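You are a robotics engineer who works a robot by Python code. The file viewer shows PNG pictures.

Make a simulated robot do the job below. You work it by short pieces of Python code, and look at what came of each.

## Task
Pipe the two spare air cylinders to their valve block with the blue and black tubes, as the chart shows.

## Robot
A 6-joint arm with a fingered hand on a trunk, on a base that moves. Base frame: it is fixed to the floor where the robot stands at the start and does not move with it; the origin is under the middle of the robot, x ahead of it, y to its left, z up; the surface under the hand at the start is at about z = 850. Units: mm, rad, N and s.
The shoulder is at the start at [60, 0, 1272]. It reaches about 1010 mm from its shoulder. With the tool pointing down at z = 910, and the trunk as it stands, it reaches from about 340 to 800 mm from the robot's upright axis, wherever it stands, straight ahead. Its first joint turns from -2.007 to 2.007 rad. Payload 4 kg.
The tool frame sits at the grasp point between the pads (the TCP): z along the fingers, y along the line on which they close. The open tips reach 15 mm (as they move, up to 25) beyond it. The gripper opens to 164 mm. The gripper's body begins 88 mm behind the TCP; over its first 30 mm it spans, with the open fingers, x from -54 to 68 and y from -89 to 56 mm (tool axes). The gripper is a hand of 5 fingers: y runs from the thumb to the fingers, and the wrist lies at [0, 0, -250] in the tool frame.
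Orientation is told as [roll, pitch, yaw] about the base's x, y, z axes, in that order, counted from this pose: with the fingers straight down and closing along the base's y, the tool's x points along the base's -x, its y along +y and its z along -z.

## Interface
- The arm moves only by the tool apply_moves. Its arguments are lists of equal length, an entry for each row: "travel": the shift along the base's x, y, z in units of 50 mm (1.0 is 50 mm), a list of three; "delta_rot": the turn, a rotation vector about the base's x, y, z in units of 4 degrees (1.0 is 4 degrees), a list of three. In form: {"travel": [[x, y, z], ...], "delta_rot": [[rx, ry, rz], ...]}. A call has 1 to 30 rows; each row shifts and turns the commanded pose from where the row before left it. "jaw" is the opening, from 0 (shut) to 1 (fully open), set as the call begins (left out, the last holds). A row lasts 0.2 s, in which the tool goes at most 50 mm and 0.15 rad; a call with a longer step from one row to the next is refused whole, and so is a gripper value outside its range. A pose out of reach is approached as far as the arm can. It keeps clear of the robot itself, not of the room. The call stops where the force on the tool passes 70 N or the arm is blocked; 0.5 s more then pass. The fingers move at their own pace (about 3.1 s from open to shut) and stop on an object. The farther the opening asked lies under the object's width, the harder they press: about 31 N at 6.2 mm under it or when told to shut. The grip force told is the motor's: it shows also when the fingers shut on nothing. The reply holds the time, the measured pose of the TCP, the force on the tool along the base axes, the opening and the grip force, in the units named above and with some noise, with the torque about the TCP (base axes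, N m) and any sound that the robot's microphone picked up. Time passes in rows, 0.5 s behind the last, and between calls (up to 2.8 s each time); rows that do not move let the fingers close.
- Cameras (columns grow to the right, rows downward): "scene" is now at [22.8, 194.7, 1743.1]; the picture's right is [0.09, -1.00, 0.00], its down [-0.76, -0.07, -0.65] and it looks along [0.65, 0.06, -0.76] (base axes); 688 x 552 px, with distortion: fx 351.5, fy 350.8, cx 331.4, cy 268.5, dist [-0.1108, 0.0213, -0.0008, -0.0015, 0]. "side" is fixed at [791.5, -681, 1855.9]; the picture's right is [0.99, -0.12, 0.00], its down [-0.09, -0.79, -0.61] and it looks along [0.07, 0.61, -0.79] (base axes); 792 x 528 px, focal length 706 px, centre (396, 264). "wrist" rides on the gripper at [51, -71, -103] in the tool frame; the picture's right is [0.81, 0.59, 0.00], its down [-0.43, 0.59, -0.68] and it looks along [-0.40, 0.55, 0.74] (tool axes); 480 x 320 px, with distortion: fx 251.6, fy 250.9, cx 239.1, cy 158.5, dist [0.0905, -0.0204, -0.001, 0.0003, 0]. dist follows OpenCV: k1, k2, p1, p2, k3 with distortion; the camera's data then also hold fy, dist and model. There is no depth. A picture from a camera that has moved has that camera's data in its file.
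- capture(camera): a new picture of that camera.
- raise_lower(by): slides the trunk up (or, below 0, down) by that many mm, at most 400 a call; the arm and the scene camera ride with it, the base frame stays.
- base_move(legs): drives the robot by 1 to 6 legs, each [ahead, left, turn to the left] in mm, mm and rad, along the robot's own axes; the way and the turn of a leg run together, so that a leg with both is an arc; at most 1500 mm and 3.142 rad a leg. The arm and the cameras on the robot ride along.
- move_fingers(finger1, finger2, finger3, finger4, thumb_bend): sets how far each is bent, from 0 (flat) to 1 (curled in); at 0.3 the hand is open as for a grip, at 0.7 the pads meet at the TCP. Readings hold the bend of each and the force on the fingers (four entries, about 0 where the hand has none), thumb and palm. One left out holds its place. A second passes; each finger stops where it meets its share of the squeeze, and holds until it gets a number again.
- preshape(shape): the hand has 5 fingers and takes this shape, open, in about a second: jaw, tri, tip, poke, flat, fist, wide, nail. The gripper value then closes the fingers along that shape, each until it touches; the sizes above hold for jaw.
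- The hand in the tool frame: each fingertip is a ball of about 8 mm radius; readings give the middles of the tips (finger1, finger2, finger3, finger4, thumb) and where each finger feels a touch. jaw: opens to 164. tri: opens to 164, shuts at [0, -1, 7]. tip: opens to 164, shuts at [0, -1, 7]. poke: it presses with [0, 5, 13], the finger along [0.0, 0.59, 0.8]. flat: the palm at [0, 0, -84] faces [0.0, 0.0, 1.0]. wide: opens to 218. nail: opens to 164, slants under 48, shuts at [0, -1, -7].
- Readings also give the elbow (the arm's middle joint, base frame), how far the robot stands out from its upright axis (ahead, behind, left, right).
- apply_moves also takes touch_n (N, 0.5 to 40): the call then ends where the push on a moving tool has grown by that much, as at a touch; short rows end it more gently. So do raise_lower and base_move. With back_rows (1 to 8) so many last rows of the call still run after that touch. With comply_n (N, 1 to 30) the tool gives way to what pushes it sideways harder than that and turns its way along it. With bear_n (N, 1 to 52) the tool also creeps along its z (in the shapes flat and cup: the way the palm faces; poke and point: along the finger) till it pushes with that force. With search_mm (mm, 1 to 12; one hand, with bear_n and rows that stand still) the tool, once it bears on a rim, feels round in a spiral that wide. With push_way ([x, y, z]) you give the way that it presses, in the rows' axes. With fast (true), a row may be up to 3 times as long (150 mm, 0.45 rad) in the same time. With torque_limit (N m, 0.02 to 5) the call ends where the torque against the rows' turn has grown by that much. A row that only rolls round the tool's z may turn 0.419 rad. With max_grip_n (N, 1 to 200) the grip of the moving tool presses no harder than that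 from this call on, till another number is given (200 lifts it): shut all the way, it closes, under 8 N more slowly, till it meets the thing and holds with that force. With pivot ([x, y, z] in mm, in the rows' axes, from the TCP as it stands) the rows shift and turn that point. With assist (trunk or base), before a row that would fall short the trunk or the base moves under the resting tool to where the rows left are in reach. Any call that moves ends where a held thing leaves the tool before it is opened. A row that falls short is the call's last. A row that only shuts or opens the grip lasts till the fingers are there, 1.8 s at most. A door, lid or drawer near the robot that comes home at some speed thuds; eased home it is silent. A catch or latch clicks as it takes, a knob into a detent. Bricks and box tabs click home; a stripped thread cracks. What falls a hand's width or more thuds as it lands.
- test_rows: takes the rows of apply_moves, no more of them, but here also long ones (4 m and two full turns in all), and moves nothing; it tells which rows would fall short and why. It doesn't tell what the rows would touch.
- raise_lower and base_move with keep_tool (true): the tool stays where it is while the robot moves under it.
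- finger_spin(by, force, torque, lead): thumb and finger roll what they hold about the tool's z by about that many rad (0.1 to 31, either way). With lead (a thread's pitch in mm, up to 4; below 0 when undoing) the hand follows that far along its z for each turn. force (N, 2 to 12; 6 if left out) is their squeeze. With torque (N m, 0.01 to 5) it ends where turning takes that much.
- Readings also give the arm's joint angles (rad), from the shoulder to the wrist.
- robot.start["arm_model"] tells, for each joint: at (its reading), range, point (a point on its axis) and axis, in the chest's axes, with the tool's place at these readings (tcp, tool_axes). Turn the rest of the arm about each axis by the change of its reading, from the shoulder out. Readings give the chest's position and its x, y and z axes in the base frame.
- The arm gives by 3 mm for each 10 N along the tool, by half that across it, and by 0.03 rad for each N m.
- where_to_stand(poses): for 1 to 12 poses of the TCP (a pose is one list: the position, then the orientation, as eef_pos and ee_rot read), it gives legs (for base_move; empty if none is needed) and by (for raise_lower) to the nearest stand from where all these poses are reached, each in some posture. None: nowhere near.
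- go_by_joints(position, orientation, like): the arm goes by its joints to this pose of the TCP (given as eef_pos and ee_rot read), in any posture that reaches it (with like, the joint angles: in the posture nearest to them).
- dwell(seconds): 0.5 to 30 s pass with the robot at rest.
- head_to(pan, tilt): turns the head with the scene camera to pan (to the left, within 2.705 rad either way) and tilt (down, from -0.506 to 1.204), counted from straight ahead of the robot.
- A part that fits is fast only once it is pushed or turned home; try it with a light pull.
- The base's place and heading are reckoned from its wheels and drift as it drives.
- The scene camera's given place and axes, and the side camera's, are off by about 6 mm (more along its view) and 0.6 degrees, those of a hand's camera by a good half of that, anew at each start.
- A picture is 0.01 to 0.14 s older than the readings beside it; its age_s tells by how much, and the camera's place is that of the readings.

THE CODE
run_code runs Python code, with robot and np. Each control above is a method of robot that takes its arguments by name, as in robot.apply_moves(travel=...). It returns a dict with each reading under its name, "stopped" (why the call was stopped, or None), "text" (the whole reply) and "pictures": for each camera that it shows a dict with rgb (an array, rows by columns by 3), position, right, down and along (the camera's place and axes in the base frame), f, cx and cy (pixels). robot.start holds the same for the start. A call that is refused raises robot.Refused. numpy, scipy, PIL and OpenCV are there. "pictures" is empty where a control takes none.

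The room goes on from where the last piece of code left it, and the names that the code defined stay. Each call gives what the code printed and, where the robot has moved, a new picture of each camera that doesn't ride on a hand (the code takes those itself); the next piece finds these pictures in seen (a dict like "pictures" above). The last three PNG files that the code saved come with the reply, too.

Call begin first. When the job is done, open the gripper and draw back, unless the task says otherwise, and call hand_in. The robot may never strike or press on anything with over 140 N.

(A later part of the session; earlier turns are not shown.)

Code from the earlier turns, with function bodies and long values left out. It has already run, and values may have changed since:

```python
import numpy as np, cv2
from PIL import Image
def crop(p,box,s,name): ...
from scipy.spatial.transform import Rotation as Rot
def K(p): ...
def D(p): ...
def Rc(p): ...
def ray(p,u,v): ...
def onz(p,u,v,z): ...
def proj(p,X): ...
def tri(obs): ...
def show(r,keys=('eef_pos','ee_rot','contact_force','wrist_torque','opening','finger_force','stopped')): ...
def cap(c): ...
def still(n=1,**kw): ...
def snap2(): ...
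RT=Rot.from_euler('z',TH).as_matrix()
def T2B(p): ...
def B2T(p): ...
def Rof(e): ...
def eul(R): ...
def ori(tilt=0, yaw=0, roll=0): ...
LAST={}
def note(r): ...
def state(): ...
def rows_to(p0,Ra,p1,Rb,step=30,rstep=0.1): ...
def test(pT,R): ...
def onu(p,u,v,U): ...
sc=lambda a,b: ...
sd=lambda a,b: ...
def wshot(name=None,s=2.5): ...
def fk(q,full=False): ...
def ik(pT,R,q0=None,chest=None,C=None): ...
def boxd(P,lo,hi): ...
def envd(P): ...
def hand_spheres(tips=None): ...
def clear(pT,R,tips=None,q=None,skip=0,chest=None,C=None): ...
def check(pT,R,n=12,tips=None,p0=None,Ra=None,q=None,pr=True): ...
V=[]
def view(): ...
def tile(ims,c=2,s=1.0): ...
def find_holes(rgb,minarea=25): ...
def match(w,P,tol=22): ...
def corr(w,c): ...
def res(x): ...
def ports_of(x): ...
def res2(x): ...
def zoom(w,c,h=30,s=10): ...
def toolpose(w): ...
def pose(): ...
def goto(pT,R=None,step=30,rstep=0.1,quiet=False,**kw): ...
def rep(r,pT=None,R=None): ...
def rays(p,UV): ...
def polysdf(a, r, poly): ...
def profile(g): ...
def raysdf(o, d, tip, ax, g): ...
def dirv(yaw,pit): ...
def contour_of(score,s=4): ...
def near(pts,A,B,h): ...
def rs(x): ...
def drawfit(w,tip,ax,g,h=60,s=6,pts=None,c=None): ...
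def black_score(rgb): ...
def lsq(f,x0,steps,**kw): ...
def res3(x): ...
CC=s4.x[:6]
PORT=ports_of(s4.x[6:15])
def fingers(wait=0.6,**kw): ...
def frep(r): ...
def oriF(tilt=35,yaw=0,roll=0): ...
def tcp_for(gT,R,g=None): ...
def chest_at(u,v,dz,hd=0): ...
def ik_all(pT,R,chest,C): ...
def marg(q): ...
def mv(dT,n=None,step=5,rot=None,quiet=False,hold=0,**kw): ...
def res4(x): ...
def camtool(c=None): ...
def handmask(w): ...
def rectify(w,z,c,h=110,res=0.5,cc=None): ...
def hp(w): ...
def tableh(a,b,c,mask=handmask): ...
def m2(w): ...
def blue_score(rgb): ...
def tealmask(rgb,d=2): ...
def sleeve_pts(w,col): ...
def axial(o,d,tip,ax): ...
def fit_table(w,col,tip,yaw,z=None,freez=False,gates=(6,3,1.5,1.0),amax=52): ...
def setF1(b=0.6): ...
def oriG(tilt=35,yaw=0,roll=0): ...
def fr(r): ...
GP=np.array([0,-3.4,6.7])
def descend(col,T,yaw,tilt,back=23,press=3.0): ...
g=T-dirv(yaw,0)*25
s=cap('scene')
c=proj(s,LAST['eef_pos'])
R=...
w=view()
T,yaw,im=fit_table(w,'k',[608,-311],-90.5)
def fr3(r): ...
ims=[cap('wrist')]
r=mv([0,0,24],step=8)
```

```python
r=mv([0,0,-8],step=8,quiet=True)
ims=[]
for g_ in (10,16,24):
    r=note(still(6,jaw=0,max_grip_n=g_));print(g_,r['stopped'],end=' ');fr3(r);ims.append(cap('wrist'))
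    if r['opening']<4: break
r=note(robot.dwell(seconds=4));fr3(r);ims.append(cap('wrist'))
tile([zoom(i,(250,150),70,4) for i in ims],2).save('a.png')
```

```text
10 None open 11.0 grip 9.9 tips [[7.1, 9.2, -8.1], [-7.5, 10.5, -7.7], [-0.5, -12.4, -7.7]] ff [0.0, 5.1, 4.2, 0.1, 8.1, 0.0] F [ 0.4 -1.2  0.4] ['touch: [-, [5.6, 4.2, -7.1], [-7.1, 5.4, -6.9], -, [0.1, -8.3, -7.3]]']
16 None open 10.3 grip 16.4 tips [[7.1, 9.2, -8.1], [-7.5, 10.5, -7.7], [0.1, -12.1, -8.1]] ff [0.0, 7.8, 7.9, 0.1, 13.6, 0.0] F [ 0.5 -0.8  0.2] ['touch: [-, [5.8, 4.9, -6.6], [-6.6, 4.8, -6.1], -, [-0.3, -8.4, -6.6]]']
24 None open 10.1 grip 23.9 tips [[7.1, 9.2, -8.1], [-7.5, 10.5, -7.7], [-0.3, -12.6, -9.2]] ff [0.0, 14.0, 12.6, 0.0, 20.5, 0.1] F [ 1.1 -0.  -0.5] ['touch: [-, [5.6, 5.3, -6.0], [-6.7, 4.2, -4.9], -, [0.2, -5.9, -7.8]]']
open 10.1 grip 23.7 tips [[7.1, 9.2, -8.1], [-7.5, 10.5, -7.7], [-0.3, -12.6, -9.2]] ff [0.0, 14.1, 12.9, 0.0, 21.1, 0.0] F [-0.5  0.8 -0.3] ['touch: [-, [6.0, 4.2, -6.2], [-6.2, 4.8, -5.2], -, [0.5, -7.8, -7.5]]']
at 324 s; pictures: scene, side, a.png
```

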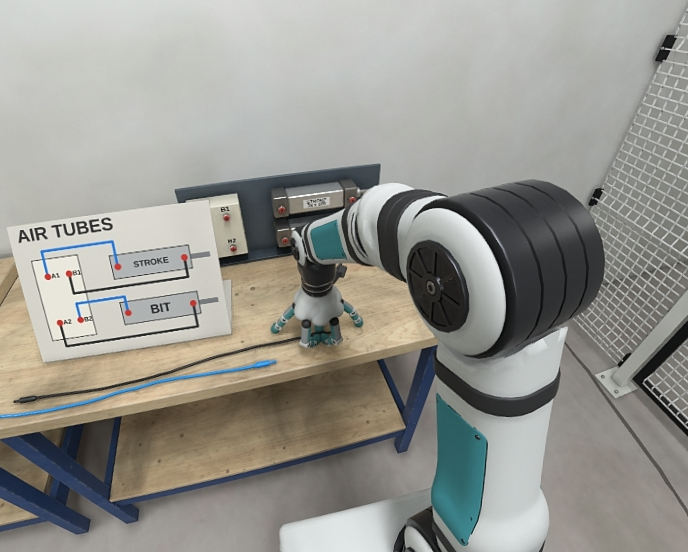

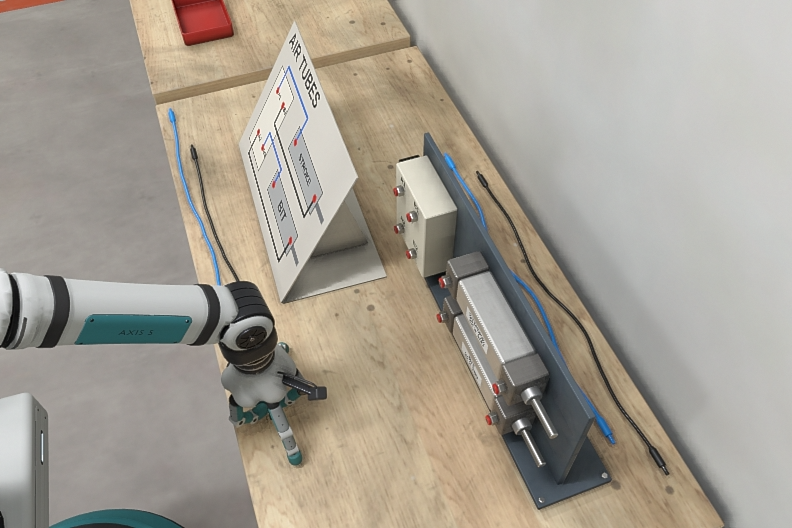

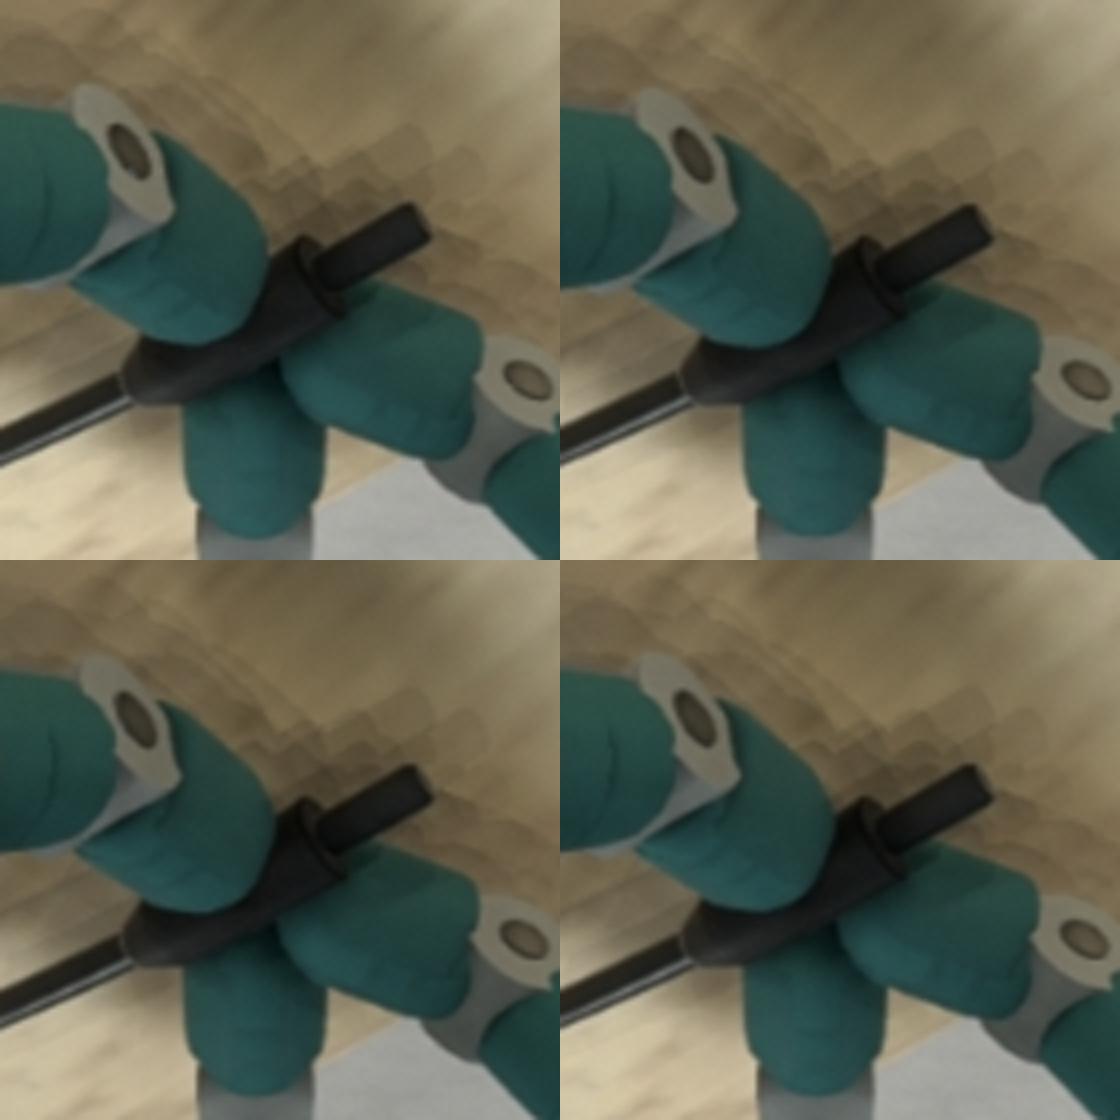

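```python
r=note(still(3,jaw=0,max_grip_n=16))
r=mv([0,0,16],step=8,quiet=True);fr3(r)
r=note(robot.move_fingers(finger1=0.2));fr3(r);print(r['bend'],r['shape'],r['clock'])
r=note(robot.dwell(seconds=3));fr3(r);print(r['bend'],r['shape'],r['clock'])
ims=[cap('wrist')]
r=note(robot.move_fingers(finger1=0.45));r=note(robot.dwell(seconds=1));fr3(r);print(r['bend'],r['shape'],r['clock'])
ims.append(cap('wrist'))
for i in range(3):
    r=note(robot.apply_moves(travel=[[0,0,0.004]],delta_rot=[[0,0,0]],**({'jaw':0} if i==0 else {})));fr3(r);print(r['bend'],r['fingertips'][0],r['shape'],r['clock'])
tile(ims,1,2).save('a.png')
```

```text
open 9.4 grip 15.7 tips [[7.1, 9.2, -8.1], [-7.5, 10.5, -7.7], [0.5, -13.4, -7.6]] ff [0.0, 10.1, 9.4, 0.0, 15.5, 0.0] F [-0.5 -0.8 -0.6] ['touch: [-, [6.2, 5.2, -6.2], [-5.9, 3.7, -4.9], -, [0.2, -8.0, -6.0]]']
open 84.2 grip 16.6 tips [[7.1, 9.2, -8.1], [-7.5, 10.5, -7.7], [0.1, -12.2, -7.4]] ff [0.0, 8.5, 9.1, 0.0, 14.3, 0.1] F [-0.6  0.1  0. ] ['touch: [-, [5.8, 4.3, -6.1], [-7.0, 3.3, -5.4], -, [-0.4, -8.2, -6.1]]']
[0.2, 0.74, 0.74, 0.2, 0.62] fingers 327.3
open 84.3 grip 15.8 tips [[7.1, 9.2, -8.1], [-7.5, 10.5, -7.7], [0.1, -12.2, -7.4]] ff [0.0, 8.6, 9.1, 0.0, 14.3, 0.0] F [-0.1  0.2  0.6] ['touch: [-, [6.4, 4.6, -6.7], [-7.0, 3.2, -5.1], -, [0.4, -7.9, -5.4]]']
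[0.2, 0.74, 0.74, 0.2, 0.62] fingers 330.3
open 62.4 grip 16.1 tips [[7.1, 9.2, -8.1], [-7.5, 10.5, -7.7], [0.1, -12.2, -7.4]] ff [0.0, 8.6, 9.1, 0.0, 14.2, 0.0] F [ 0.  -0.3 -0.4] ['touch: [-, [6.2, 3.5, -6.1], [-7.2, 3.4, -4.4], -, [-0.3, -8.7, -5.9]]']
[0.35, 0.74, 0.74, 0.2, 0.62] fingers 332.2
open 8.4 grip 16.0 tips [[7.1, 10.0, -8.5], [-7.3, 10.7, -7.4], [0.1, -12.2, -7.4]] ff [0.1, 10.2, 8.9, 0.0, 13.6, 0.0] F [ 0.6 -0.1 -0.8] ['touch: [-, [5.0, 6.1, -5.2], [-4.5, 5.8, -4.0], -, [-0.3, -6.5, -5.8]]']
[0.18, 0.74, 0.73, 0.16, 0.62] [100.4, -31.9, -0.8] nail 332.9
open 8.4 grip 15.7 tips [[7.1, 10.0, -8.5], [-7.3, 10.7, -7.4], [0.1, -12.2, -7.4]] ff [0.1, 10.7, 9.1, 0.0, 14.0, 0.1] F [-0.6  0.6  0. ] ['touch: [-, [5.4, 5.5, -4.5], [-5.2, 5.7, -4.2], -, [-0.1, -6.7, -5.4]]']
[0.26, 0.74, 0.73, 0.24, 0.62] [90.2, -28.8, 3.7] nail 333.5
open 8.4 grip 15.6 tips [[7.1, 10.0, -8.5], [-7.6, 9.9, -6.5], [0.1, -12.2, -7.4]] ff [0.0, 11.0, 9.5, 0.0, 14.6, 0.0] F [-0.3  0.1  0.3] ['touch: [-, [4.9, 5.0, -5.6], [-4.9, 5.7, -4.2], -, [0.2, -7.9, -6.3]]']
[0.26, 0.74, 0.73, 0.26, 0.62] [89.5, -29.2, 4.3] nail 333.9
at 334 s; pictures: scene, side, a.png
```

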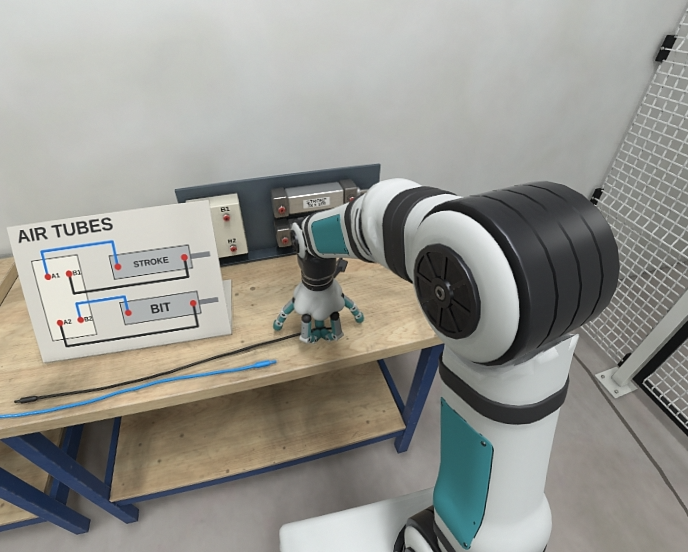

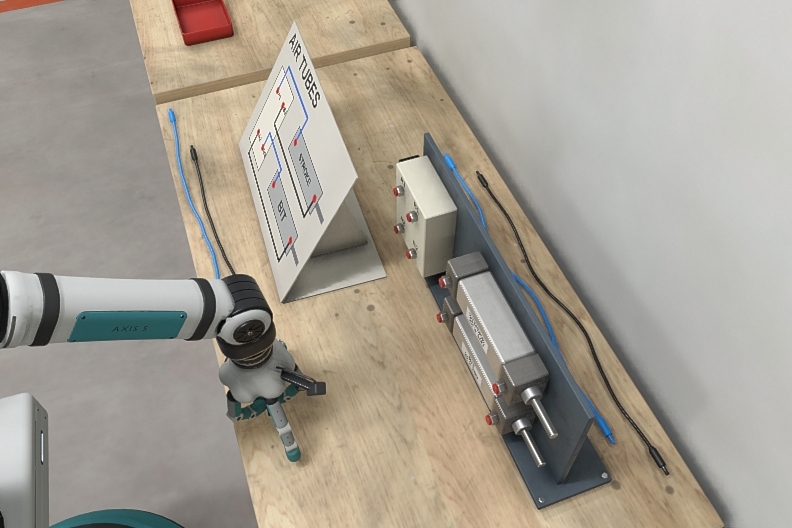

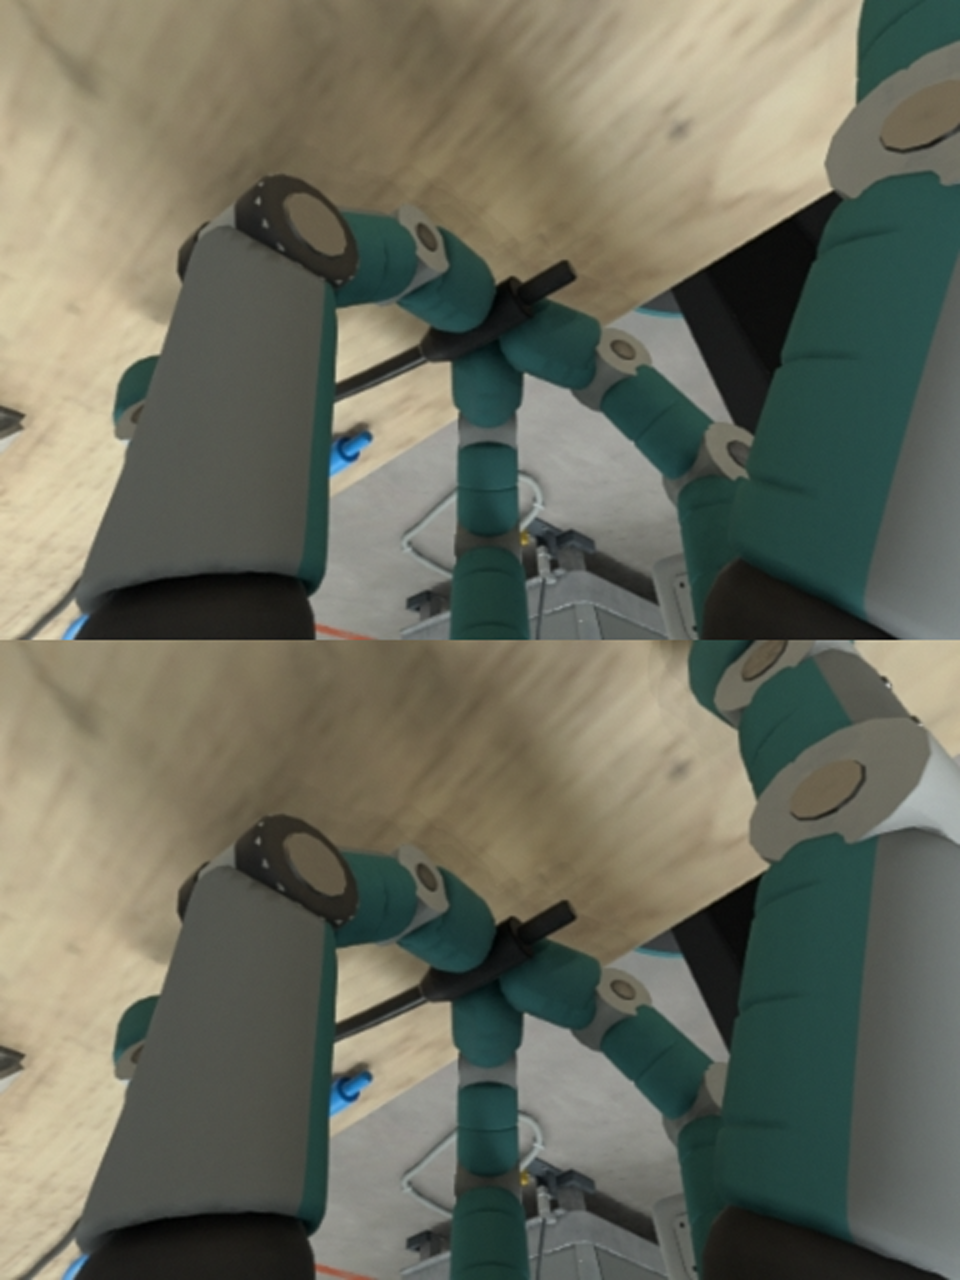

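```python
r=note(robot.move_fingers(finger1=0.0,finger4=0.0));r=note(robot.dwell(seconds=1));fr3(r)
r=goto([640,-420,872],R,step=12);fr3(r)
r=mv([0,0,-24],step=1.5,touch_n=2);fr3(r)
r=note(still(4,jaw=0.17));r=mv([0,0,70],step=10);frep(r)
r=note(still(6,jaw=0.2));frep(r)
r=fingers(finger1=1.0,wait=4);frep(r)
ims=[cap('wrist')]
def blip(**kw): return note(robot.apply_moves(travel=[[0,0,0.002]],delta_rot=[[0,0,0]],**kw))
t0=r['clock']
r=blip(jaw=0.12);print(r['clock']-t0);frep(r)
r=note(robot.move_fingers(finger1=1.0));print(r['clock']-t0);frep(r)
r=note(robot.dwell(seconds=1.5));frep(r);ims.append(cap('wrist'))
tile(ims,1,2).save('a.png')
```

```text
open 93.5 grip 15.2 tips [[7.1, 10.0, -8.5], [-6.7, 11.0, -6.9], [0.1, -12.2, -7.4]] ff [0.0, 9.4, 8.6, 0.0, 12.5, 0.0] F [ 0.1  0.2 -0.5] ['touch: [-, [5.5, 6.2, -4.9], [-5.5, 6.5, -4.9], -, [-0.1, -7.5, -6.3]]']
at [ 627.3 -367.1  877.2] F [-0.1 -0.2 -0.4] err [-12.7  52.9   5.2] rot 0.46deg q [-0.02  0.23  0.    1.96 -0.01  0.96 -3.02] 
   >> out of reach, approached as far as the arm can: row 8 (row 8: joint 6 at its end (1 is at the shoulder); short by 11.0 mm and 0.017 rad)
open 93.5 grip 15.3 tips [[7.1, 10.0, -8.5], [-6.7, 11.0, -6.9], [0.1, -12.2, -7.4]] ff [0.0, 9.5, 8.7, 0.0, 12.4, 0.0] F [-0.1 -0.2 -0.4] ['touch: [-, [5.2, 6.2, -5.3], [-4.8, 6.5, -4.6], -, [0.2, -6.8, -6.5]]']
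at [ 626.  -363.5  852.7] F [ 0.8 -0.1 -1.1] q [-0.03  0.26  0.    1.98 -0.01  0.9  -3.01] 
open 93.5 grip 15.4 tips [[7.1, 10.0, -8.5], [-6.7, 11.0, -6.9], [0.1, -12.2, -7.4]] ff [0.0, 9.7, 8.6, 0.3, 12.3, 0.0] F [ 0.8 -0.1 -1.1] ['touch: [-, [4.6, 6.5, -4.9], [-5.2, 5.6, -4.5], -, [-0.4, -6.8, -5.8]]']
at [ 626.7 -365.7  924.4] F [-0.6  0.4  0.5] q [-0.02  0.16  0.    1.91 -0.01  1.07 -3.02] 
bend [0.0, 0.69, 0.69, 0.0, 0.57] tips [[113.9, -37.0, -11.0], [13.4, 18.4, -7.9], [-12.4, 18.2, -8.4], [-112.1, -37.5, -10.4], [-0.2, -22.9, -6.8]] ff [0.1, 0.1, 0.0, 0.1, 0.0, 0.1] grip 0.0 open 28.7
bend [0.0, 0.68, 0.68, 0.0, 0.56] tips [[113.9, -37.0, -11.0], [14.7, 20.0, -8.0], [-14.0, 19.2, -9.0], [-112.1, -37.5, -10.4], [0.1, -25.0, -8.2]] ff [0.1, 0.0, 0.1, 0.1, 0.0, 0.0] grip 0.0 open 33.4
bend [0.88, 0.68, 0.68, 0.0, 0.53] tips [[-17.0, 5.5, -23.5], [14.7, 20.0, -8.0], [-14.0, 19.2, -9.0], [-112.1, -37.5, -10.4], [0.1, -25.0, -8.2]] ff [0.0, 0.1, 0.0, 0.0, 0.0, 0.0] grip 0.0 open 22.1
1.7000000000000455
bend [0.0, 0.72, 0.72, 0.0, 0.59] tips [[112.1, -36.6, -10.0], [10.1, 13.9, -7.9], [-10.5, 14.4, -7.9], [-112.7, -37.4, -10.7], [0.6, -17.4, -7.9]] ff [0.0, 0.0, 0.0, 0.0, 0.0, 0.0] grip 0.0 open 20.6
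3.0
bend [0.28, 0.71, 0.71, 0.0, 0.59] tips [[87.9, -28.5, 5.5], [11.5, 15.2, -6.0], [-10.7, 14.7, -7.1], [-112.7, -37.4, -10.7], [-0.7, -18.3, -6.9]] ff [0.1, 0.0, 0.0, 0.1, 0.0, 0.1] grip 0.1 open 74.2
bend [0.5, 0.71, 0.71, 0.0, 0.59] tips [[44.4, -14.6, 12.4], [11.5, 15.2, -6.0], [-10.7, 14.7, -7.1], [-112.7, -37.4, -10.7], [-0.7, -18.3, -6.9]] ff [0.0, 0.0, 0.0, 0.1, 0.0, 0.1] grip 0.0 open 33.2
at 357 s; pictures: scene, side, a.png
```

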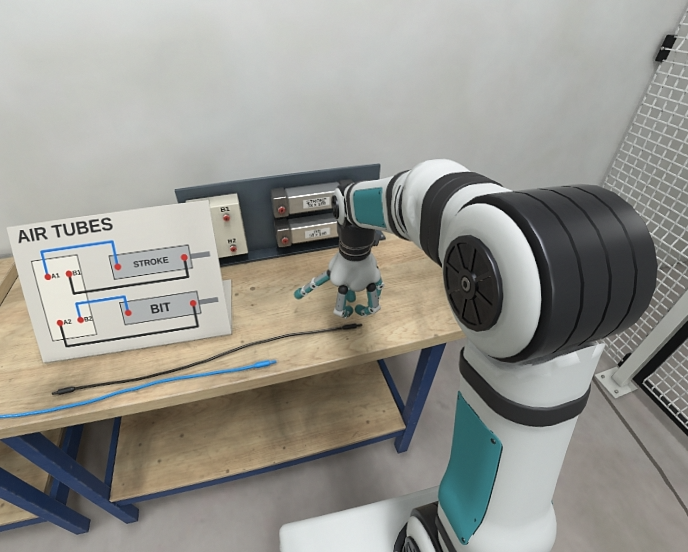

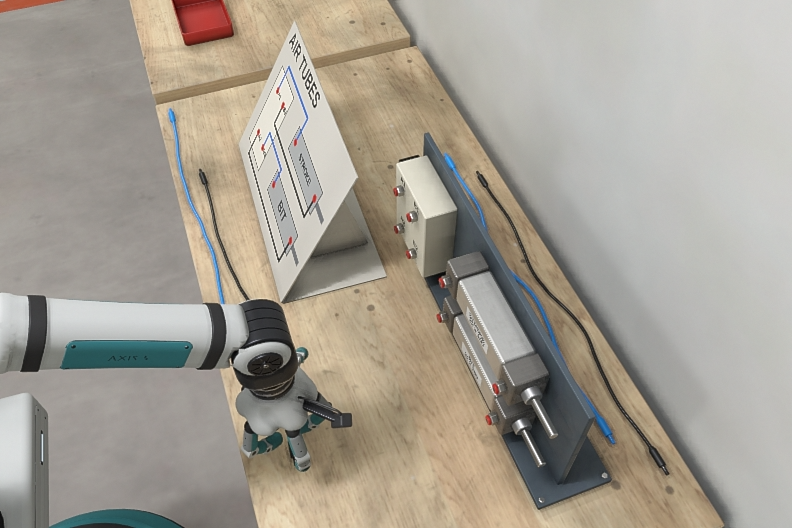

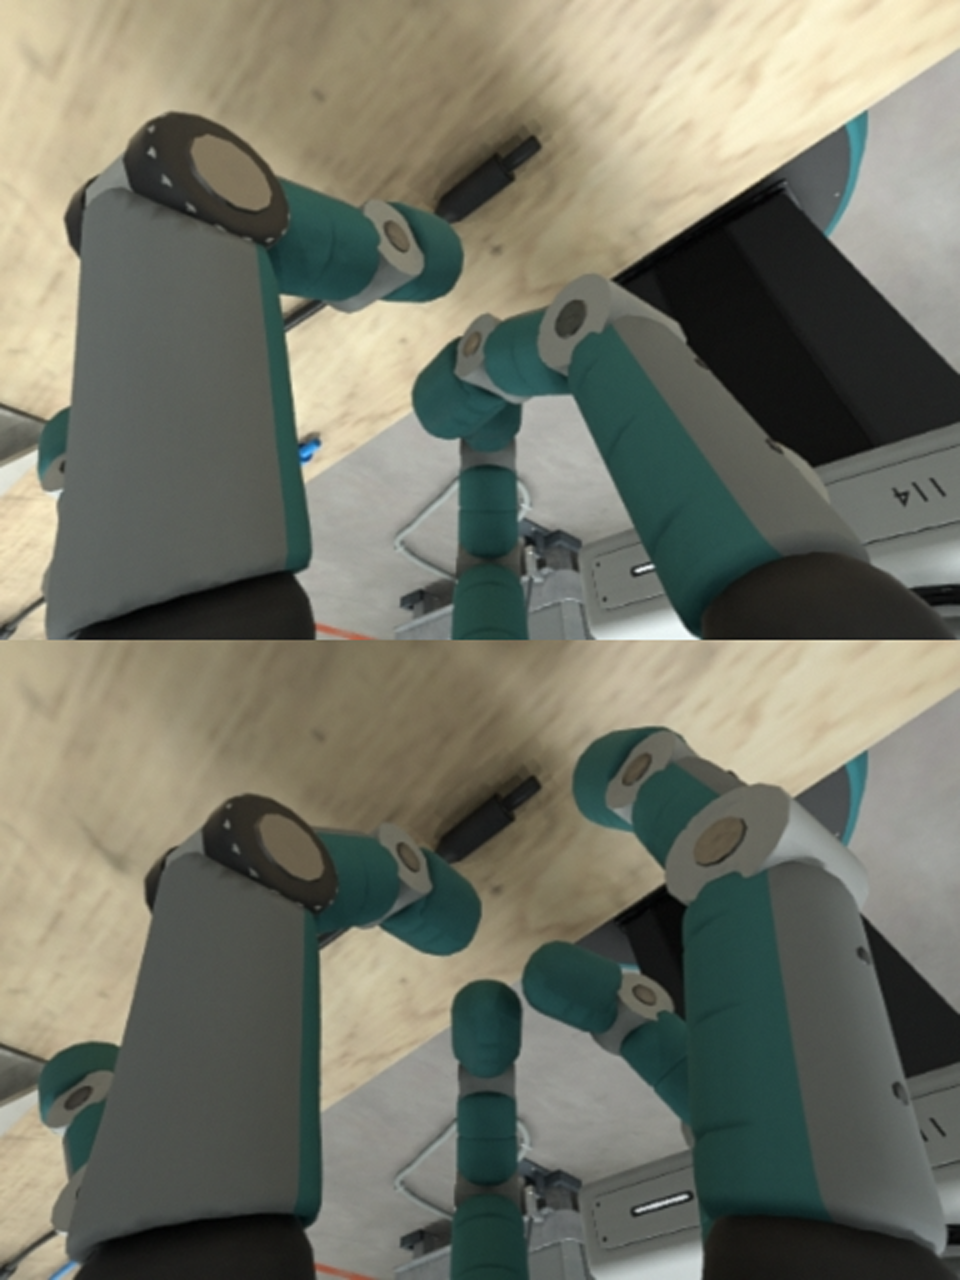

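```python
r=note(robot.dwell(seconds=4));frep(r)
ims=[cap('wrist')]
r=note(robot.move_fingers(finger4=1.0));r=note(robot.dwell(seconds=6));frep(r);ims.append(cap('wrist'))
tile(ims,1,2).save('a.png')
s=cap('scene');c=proj(s,LAST['eef_pos']);Image.fromarray(zoom(s,c-[0,15],50,8)).save('b.png')
```

```text
bend [0.99, 0.71, 0.71, 0.0, 0.59] tips [[-20.3, 7.0, -44.7], [11.5, 15.2, -6.0], [-11.5, 15.0, -6.6], [-112.7, -37.4, -10.7], [-0.2, -17.9, -8.9]] ff [0.1, 0.0, 0.0, 0.0, 0.1, 0.0] grip 0.1 open 33.7
bend [1.0, 0.71, 0.71, 0.88, 0.6] tips [[-20.1, 7.1, -48.5], [11.2, 14.5, -6.8], [-11.5, 15.0, -6.6], [15.3, 5.1, -24.0], [-0.2, -17.9, -8.9]] ff [0.0, 0.0, 0.1, 0.0, 0.0, 0.0] grip 0.0 open 37.9
at 368 s; pictures: scene, side, a.png, b.png
```

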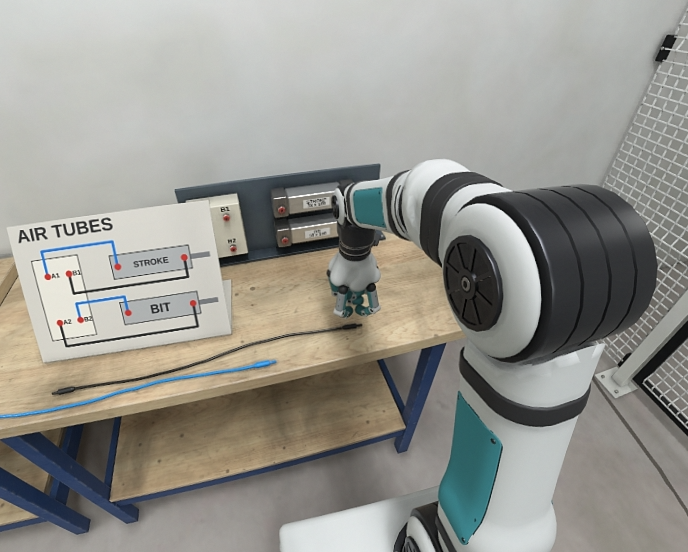

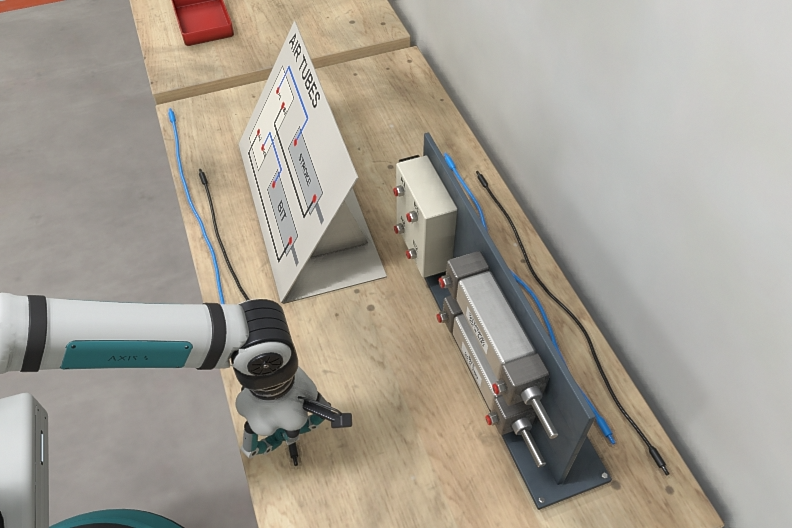

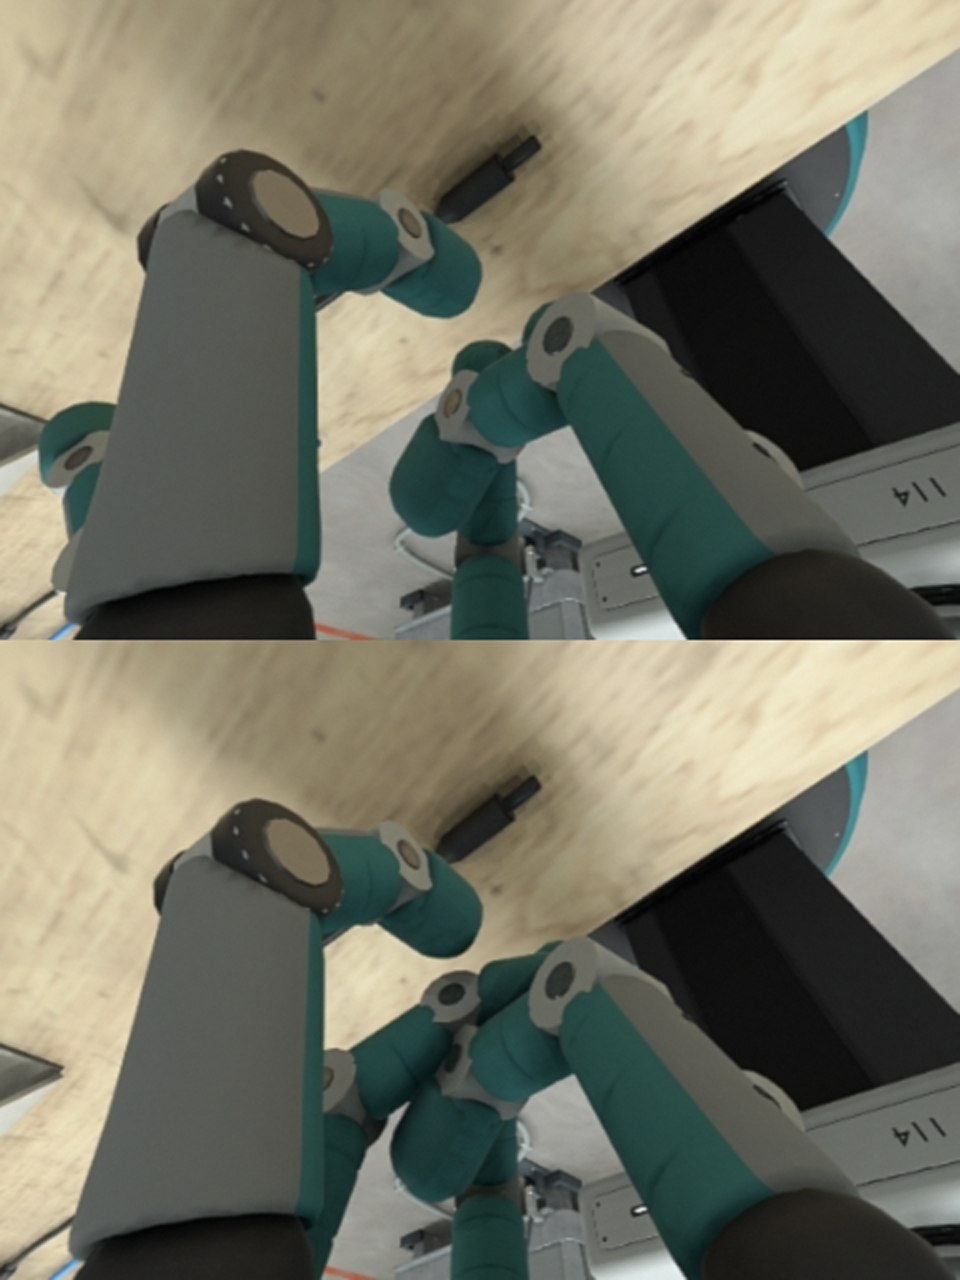

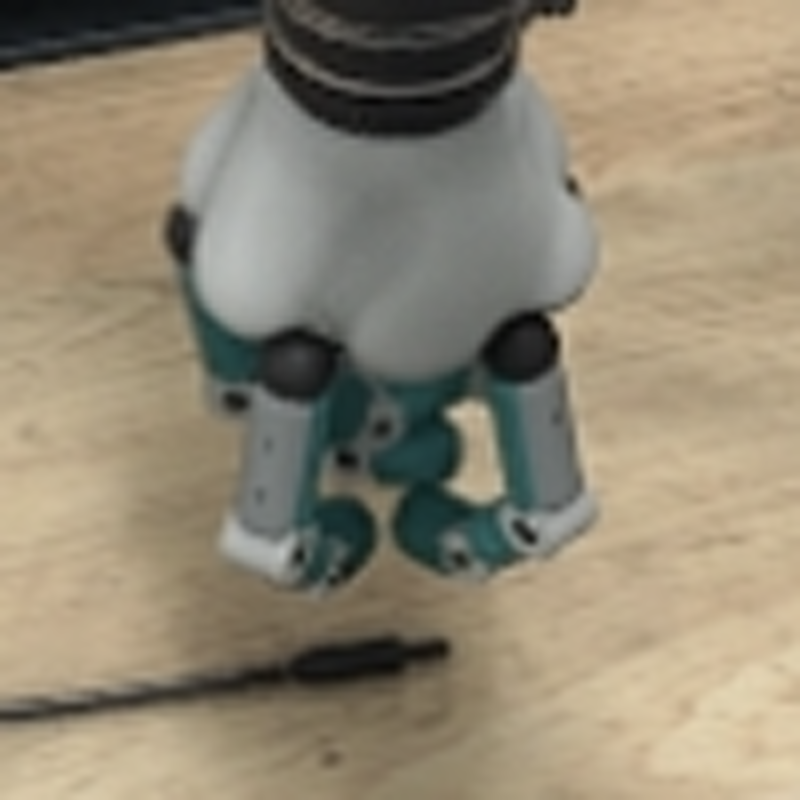

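```python
r=fingers(finger4=0.4,wait=2.5);r=fingers(finger1=0.4,wait=3)
def set4F(j=0.27,b=0.635):
    robot.preshape(shape='nail');note(still(8,jaw=j));note(robot.dwell(seconds=1))
    note(robot.move_fingers(thumb_bend=1.0,finger1=0.5,finger4=0.5));note(robot.dwell(seconds=3))
    r=fingers(finger1=b,finger4=b,wait=1.2);frep(r);return r
r=set4F()
R=oriG(0,-88);r=goto([627,-355,925],R,rstep=.14,quiet=True)
R=oriG(25,-88);check(tcp_for([627,-372,895],R),R)
r=goto(tcp_for([627,-372,895],R),R,step=15,rstep=.08)
w=view();T,yaw,im=fit_table(w,'k',[626,-390],-92,gates=(10,6,3,1.5,1))
tile([w],1,2).save('a.png');Image.fromarray(im).save('b.png')
```

```text
bend [0.63, 0.64, 0.64, 0.63, 0.99] tips [[22.2, -7.2, 7.3], [17.6, 23.7, -6.4], [-18.4, 23.8, -7.0], [-21.0, -7.4, 6.9], [1.0, 28.4, -40.0]] ff [0.1, 0.1, 0.0, 0.1, 0.0, 0.0] grip 0.1 open 47.7
  chk {'table': 37, 'panel': 202, 'chart': 176, 'wall': 492} ikerr 0.0 margin 0.31 j5 min|q5| 1.06 qend [-0.25  0.25  0.    1.92 -0.48  1.11 -1.12]
at [ 627.6 -365.8  899. ] F [-0.6  0.1 -0.8] err [ 0.8  0.3 -0.6] rot 0.55deg q [-0.24  0.25  0.    1.93 -0.48  1.09 -1.12] 
sleeve tip [ 628.6 -387.1  857.1] yaw -91.8 n 155 rms 0.23
at 393 s; pictures: scene, side, a.png, b.png
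```

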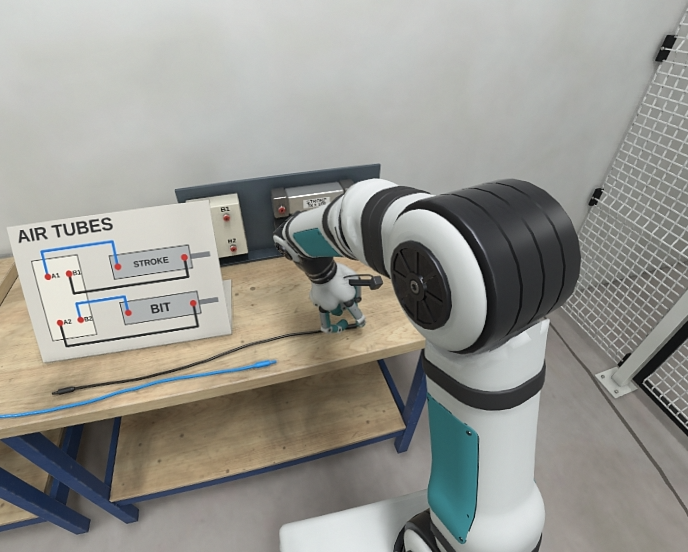

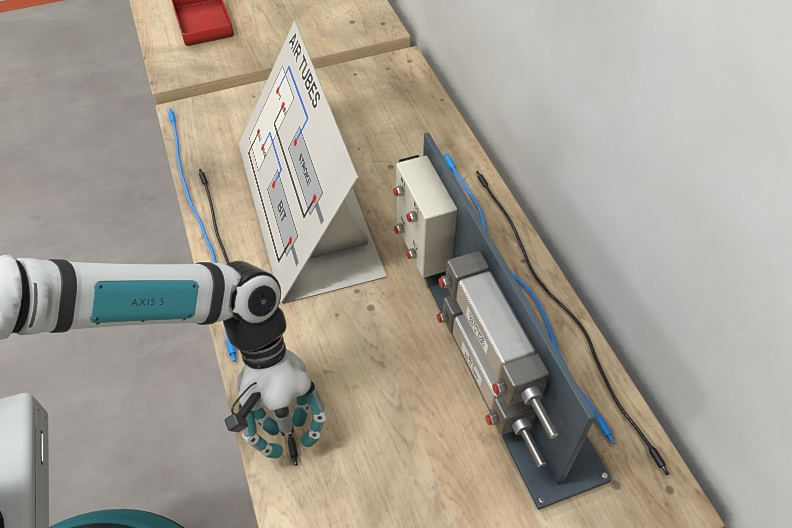

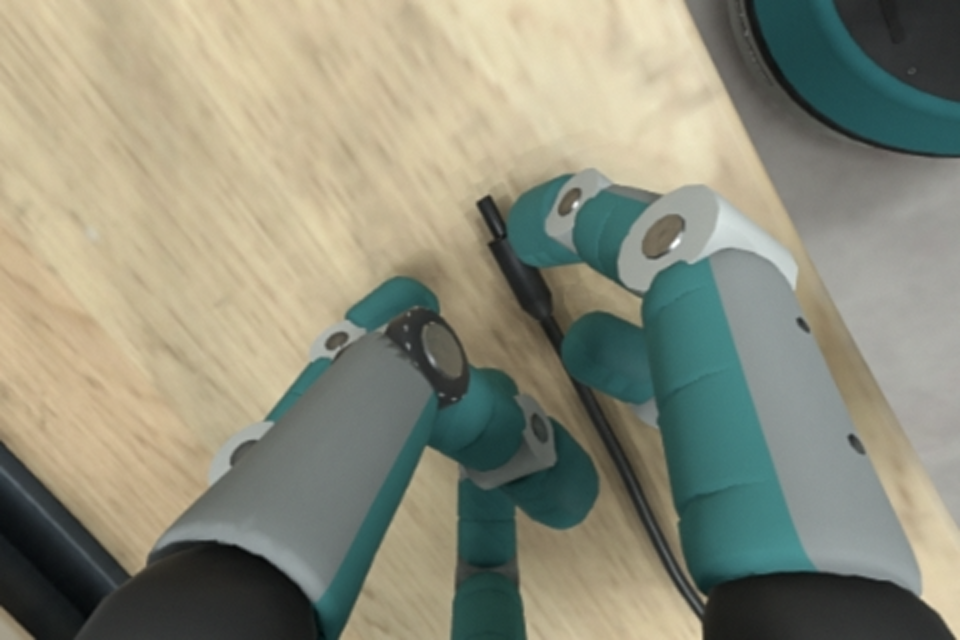

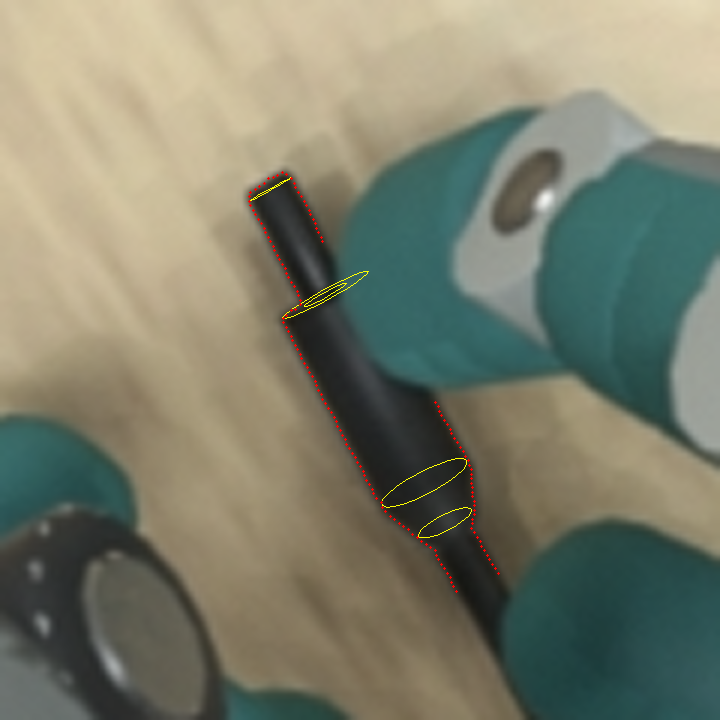

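```python
def fr4(r):
    print('bend',r['bend'],'tips',r['fingertips'][:4],'ff',r['finger forces'],'F',B2T(r['contact_force']).round(1),[l for l in r['text'].split('\n') if l.startswith('touch')])
def descend(col,T,yaw,tilt,back=18,lift=1.0):
    g=T-dirv(yaw,0)*back;R=oriG(tilt,yaw)
    r=goto(tcp_for([g[0],g[1],873],R),R,step=10,quiet=True)
    w=view();T,yaw,im=fit_table(w,col,T,yaw)
    g=T-dirv(yaw,0)*back;p,Ra=toolpose(w);e=g-(B2T(p)+RT.T@Ra@GP)
    r=mv([e[0],e[1],-5],n=2,quiet=True)
    r=mv([0,0,-14],step=.7,touch_n=2,quiet=True);fr4(r)
    r=mv([0,0,lift],n=1,quiet=True)
    w=view();T,yaw,im=fit_table(w,col,T,yaw)
    p,Ra=pose();g=T-dirv(yaw,0)*back;print('tcp',p.round(1),'grip point in tool',(Ra.T@T2B(g-p)).round(1),'axis in tool',(Ra.T@T2B(dirv(yaw,0))).round(2))
    return T,yaw,w,im
r=blip(max_grip_n=12)
T,yaw,w,im=descend('k',T,yaw,25,back=18,lift=.8)
r=fingers(finger1=.69,finger4=.69,finger2=.72,finger3=.72,wait=0);fr4(r);r=note(robot.dwell(seconds=1));fr4(r)
ims=[w,cap('wrist')]
r=mv([0,0,10],step=2);fr4(r);ims.append(cap('wrist'))
if not r['stopped']:
    r=mv([0,0,18],step=6);fr4(r);ims.append(cap('wrist'))
tile([zoom(i,(250,145),70,4) for i in ims],2).save('a.png')
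```

```text
sleeve tip [ 627.9 -388.4  857.1] yaw -91.9 n 216 rms 0.22
bend [0.64, 0.64, 0.64, 0.63, 0.99] tips [[20.9, -6.2, 6.2], [17.6, 23.7, -6.4], [-18.4, 23.8, -7.0], [-22.1, -6.4, 5.7]] ff [0.1, 0.1, 0.0, 0.9, 0.1, 0.0] F [-1.  -0.6  0.9] ['touch: [-, -, -, [-22.2, -0.9, 16.4], -]']
sleeve tip [ 627.9 -388.   857.1] yaw -91.8 n 232 rms 0.24
tcp [ 628.5 -363.1  865.8] grip point in tool [-0.2 -2.5 10.8] axis in tool [ 0.   -0.9   0.43]
bend [0.67, 0.69, 0.68, 0.67, 1.0] tips [[13.2, -4.8, 7.6], [12.1, 15.7, -2.8], [-12.0, 16.6, -3.5], [-13.4, -4.3, 6.8]] ff [0.5, 0.7, 0.5, 1.0, 0.0, 0.0] F [0.5 0.7 0. ] ['touch: [[9.2, -1.6, 12.9], [5.3, 15.1, 3.6], [-6.1, 14.8, 4.4], [-10.2, -0.8, 13.2], -]']
bend [0.67, 0.68, 0.68, 0.67, 1.0] tips [[10.7, -3.3, 7.6], [10.8, 14.7, -0.3], [-11.6, 15.3, -0.5], [-11.0, -4.2, 7.8]] ff [3.4, 4.5, 3.5, 3.3, 0.1, 0.1] F [-0.7  0.2  3.1] ['touch: [[5.6, -1.3, 10.9], [5.1, 14.3, 3.7], [-5.3, 14.5, 6.5], [-6.3, -1.9, 9.8], -]']
at [ 628.6 -363.3  873.9] F [ 0.6  0.5 -0.5] q [-0.24  0.31  0.    1.92 -0.48  1.09 -1.05] 
bend [0.68, 0.68, 0.67, 0.67, 1.0] tips [[10.7, -1.4, 7.9], [10.8, 15.0, 1.0], [-11.6, 15.3, -0.5], [-10.4, -2.7, 8.5]] ff [2.4, 4.2, 3.8, 2.4, 0.0, 0.1] F [ 0.6  0.5 -0.5] ['touch: [[5.5, -0.2, 9.8], [5.0, 14.5, 4.9], [-5.4, 16.1, 7.0], [-6.1, -1.4, 10.8], -]']
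at [ 628.3 -364.4  891.8] F [ 0.8 -0.4 -1.1] q [-0.24  0.28  0.    1.9  -0.47  1.13 -1.07] 
bend [0.68, 0.68, 0.67, 0.67, 1.0] tips [[10.7, -1.4, 7.9], [10.8, 15.0, 1.0], [-11.6, 15.3, -0.5], [-10.4, -2.7, 8.5]] ff [2.3, 4.3, 3.7, 2.3, 0.0, 0.1] F [ 0.8 -0.4 -1.1] ['touch: [[4.9, -0.5, 10.0], [5.1, 14.0, 4.7], [-4.7, 16.3, 7.1], [-5.9, -2.4, 11.2], -]']
at 405 s; pictures: scene, side, a.png
```

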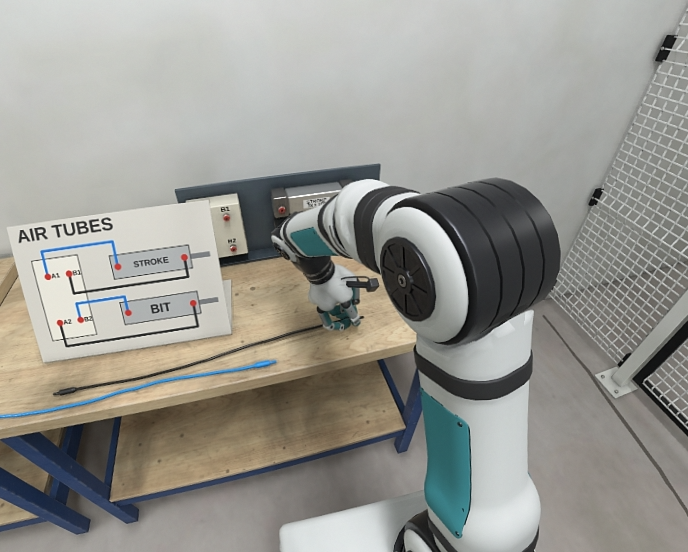

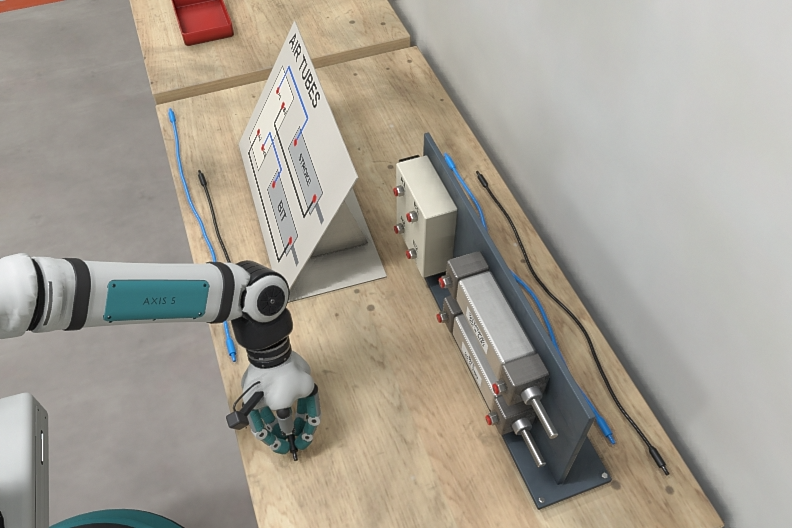

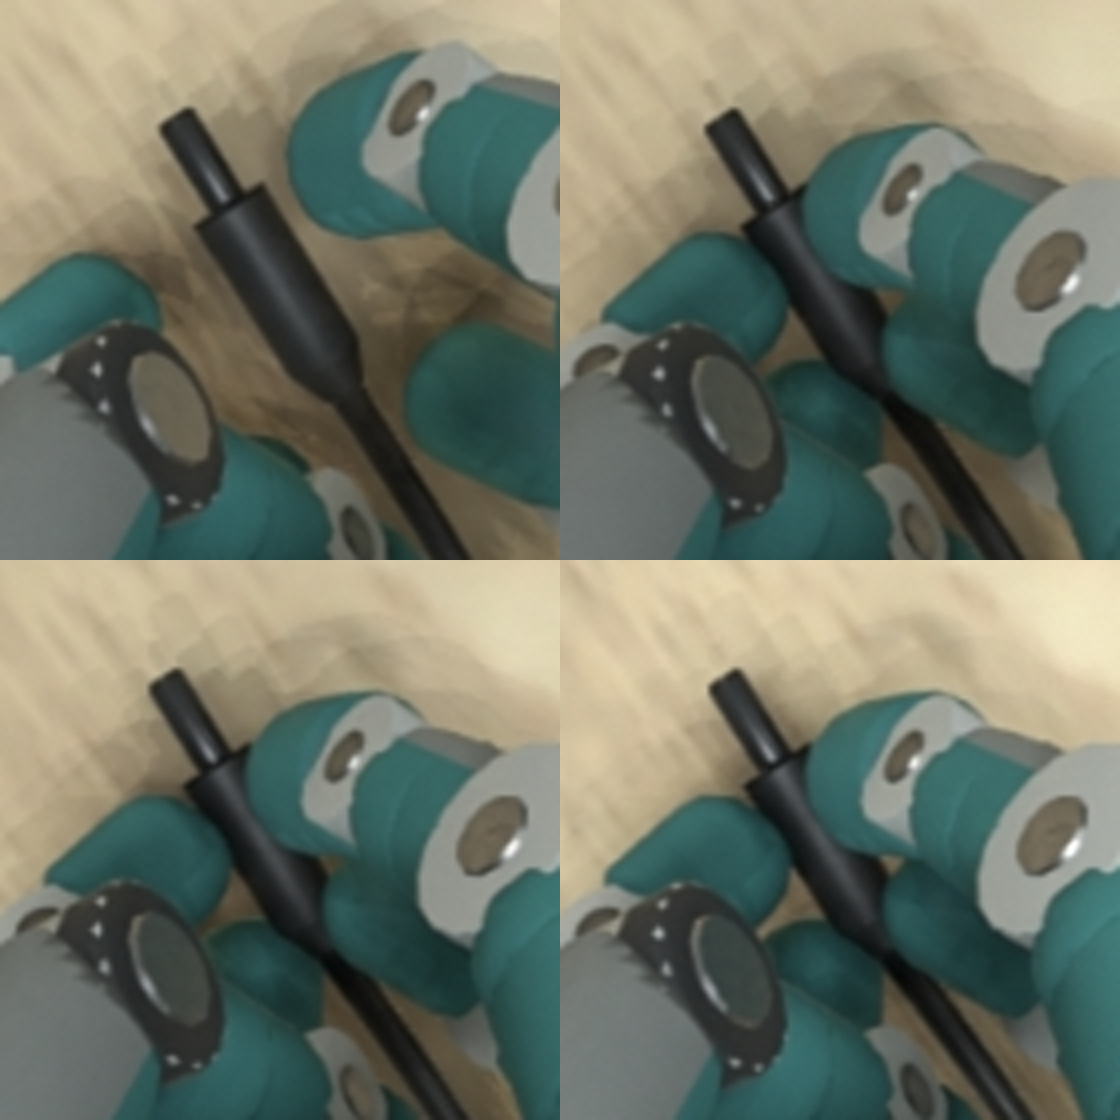

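```python
r=note(robot.dwell(seconds=8));fr4(r)
def wire(im,p,lo,hi,s,col=(255,255,0),fr_=None):
    c=np.array([[x,y,z] for x in(lo[0],hi[0]) for y in(lo[1],hi[1]) for z in(lo[2],hi[2])],float)
    for i in range(8):
        for j in range(i):
            if bin(i^j).count('1')==1:
                X=c[i]+np.linspace(0,1,12)[:,None]*(c[j]-c[i]);X=np.array([T2B(P2T(x)) for x in X])
                cv2.polylines(im,[((proj(p,X)+.5)*s-.5).round().astype(np.int32)],False,col,1)
PYAW=2.7
def P2T(x): return PORT['BC']*[1,1,0]+Rot.from_euler('z',PYAW,degrees=True).as_matrix()@np.array(x,float)
def T2P(x): return Rot.from_euler('z',-PYAW,degrees=True).as_matrix()@(np.array(x,float)-PORT['BC']*[1,1,0])
print({k:T2P(v).round(1) for k,v in PORT.items()})
BOX=[([14,-16,903],[62,16,951]),([14,-16,998],[62,16,1046]),([14,-201,903],[62,-169,951]),([14,-201,998],[62,-169,1046]),([14,104,900],[62,230,1050])]
ims=[]
for i in (2,5):
    im=cv2.resize(V[i]['rgb'],None,fx=2.6,fy=2.6,interpolation=cv2.INTER_CUBIC)
    for lo,hi in BOX: wire(im,corr(V[i],CC),lo,hi,2.6)
    ims.append(im)
tile(ims,1).save('a.png')
```

```text
bend [0.68, 0.68, 0.67, 0.67, 1.0] tips [[10.7, -1.4, 7.9], [10.8, 15.0, 1.0], [-11.6, 15.3, -0.5], [-10.4, -2.7, 8.5]] ff [2.4, 4.2, 3.8, 2.2, 0.1, 0.1] F [-0.   0.4 -0.6] ['touch: [[4.5, -1.5, 9.8], [5.5, 13.7, 4.6], [-5.1, 16.6, 6.0], [-5.8, -2.0, 10.9], -]']
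{'A1': array([  -0.7,  196.9, 1022.1]), 'B1': array([  -0.8,  136.7, 1022.1]), 'A2': array([ -0.7, 196.9, 927.3]), 'B2': array([ -0.8, 136.7, 927.3]), 'SC': array([   0. ,    0. , 1022.1]), 'BC': array([  0. ,   0. , 927.3]), 'SR': array([  -0.2, -185.6, 1022.1]), 'BR': array([  -0.2, -185.6,  927.3])}
at 413 s; pictures: scene, side, a.png
```

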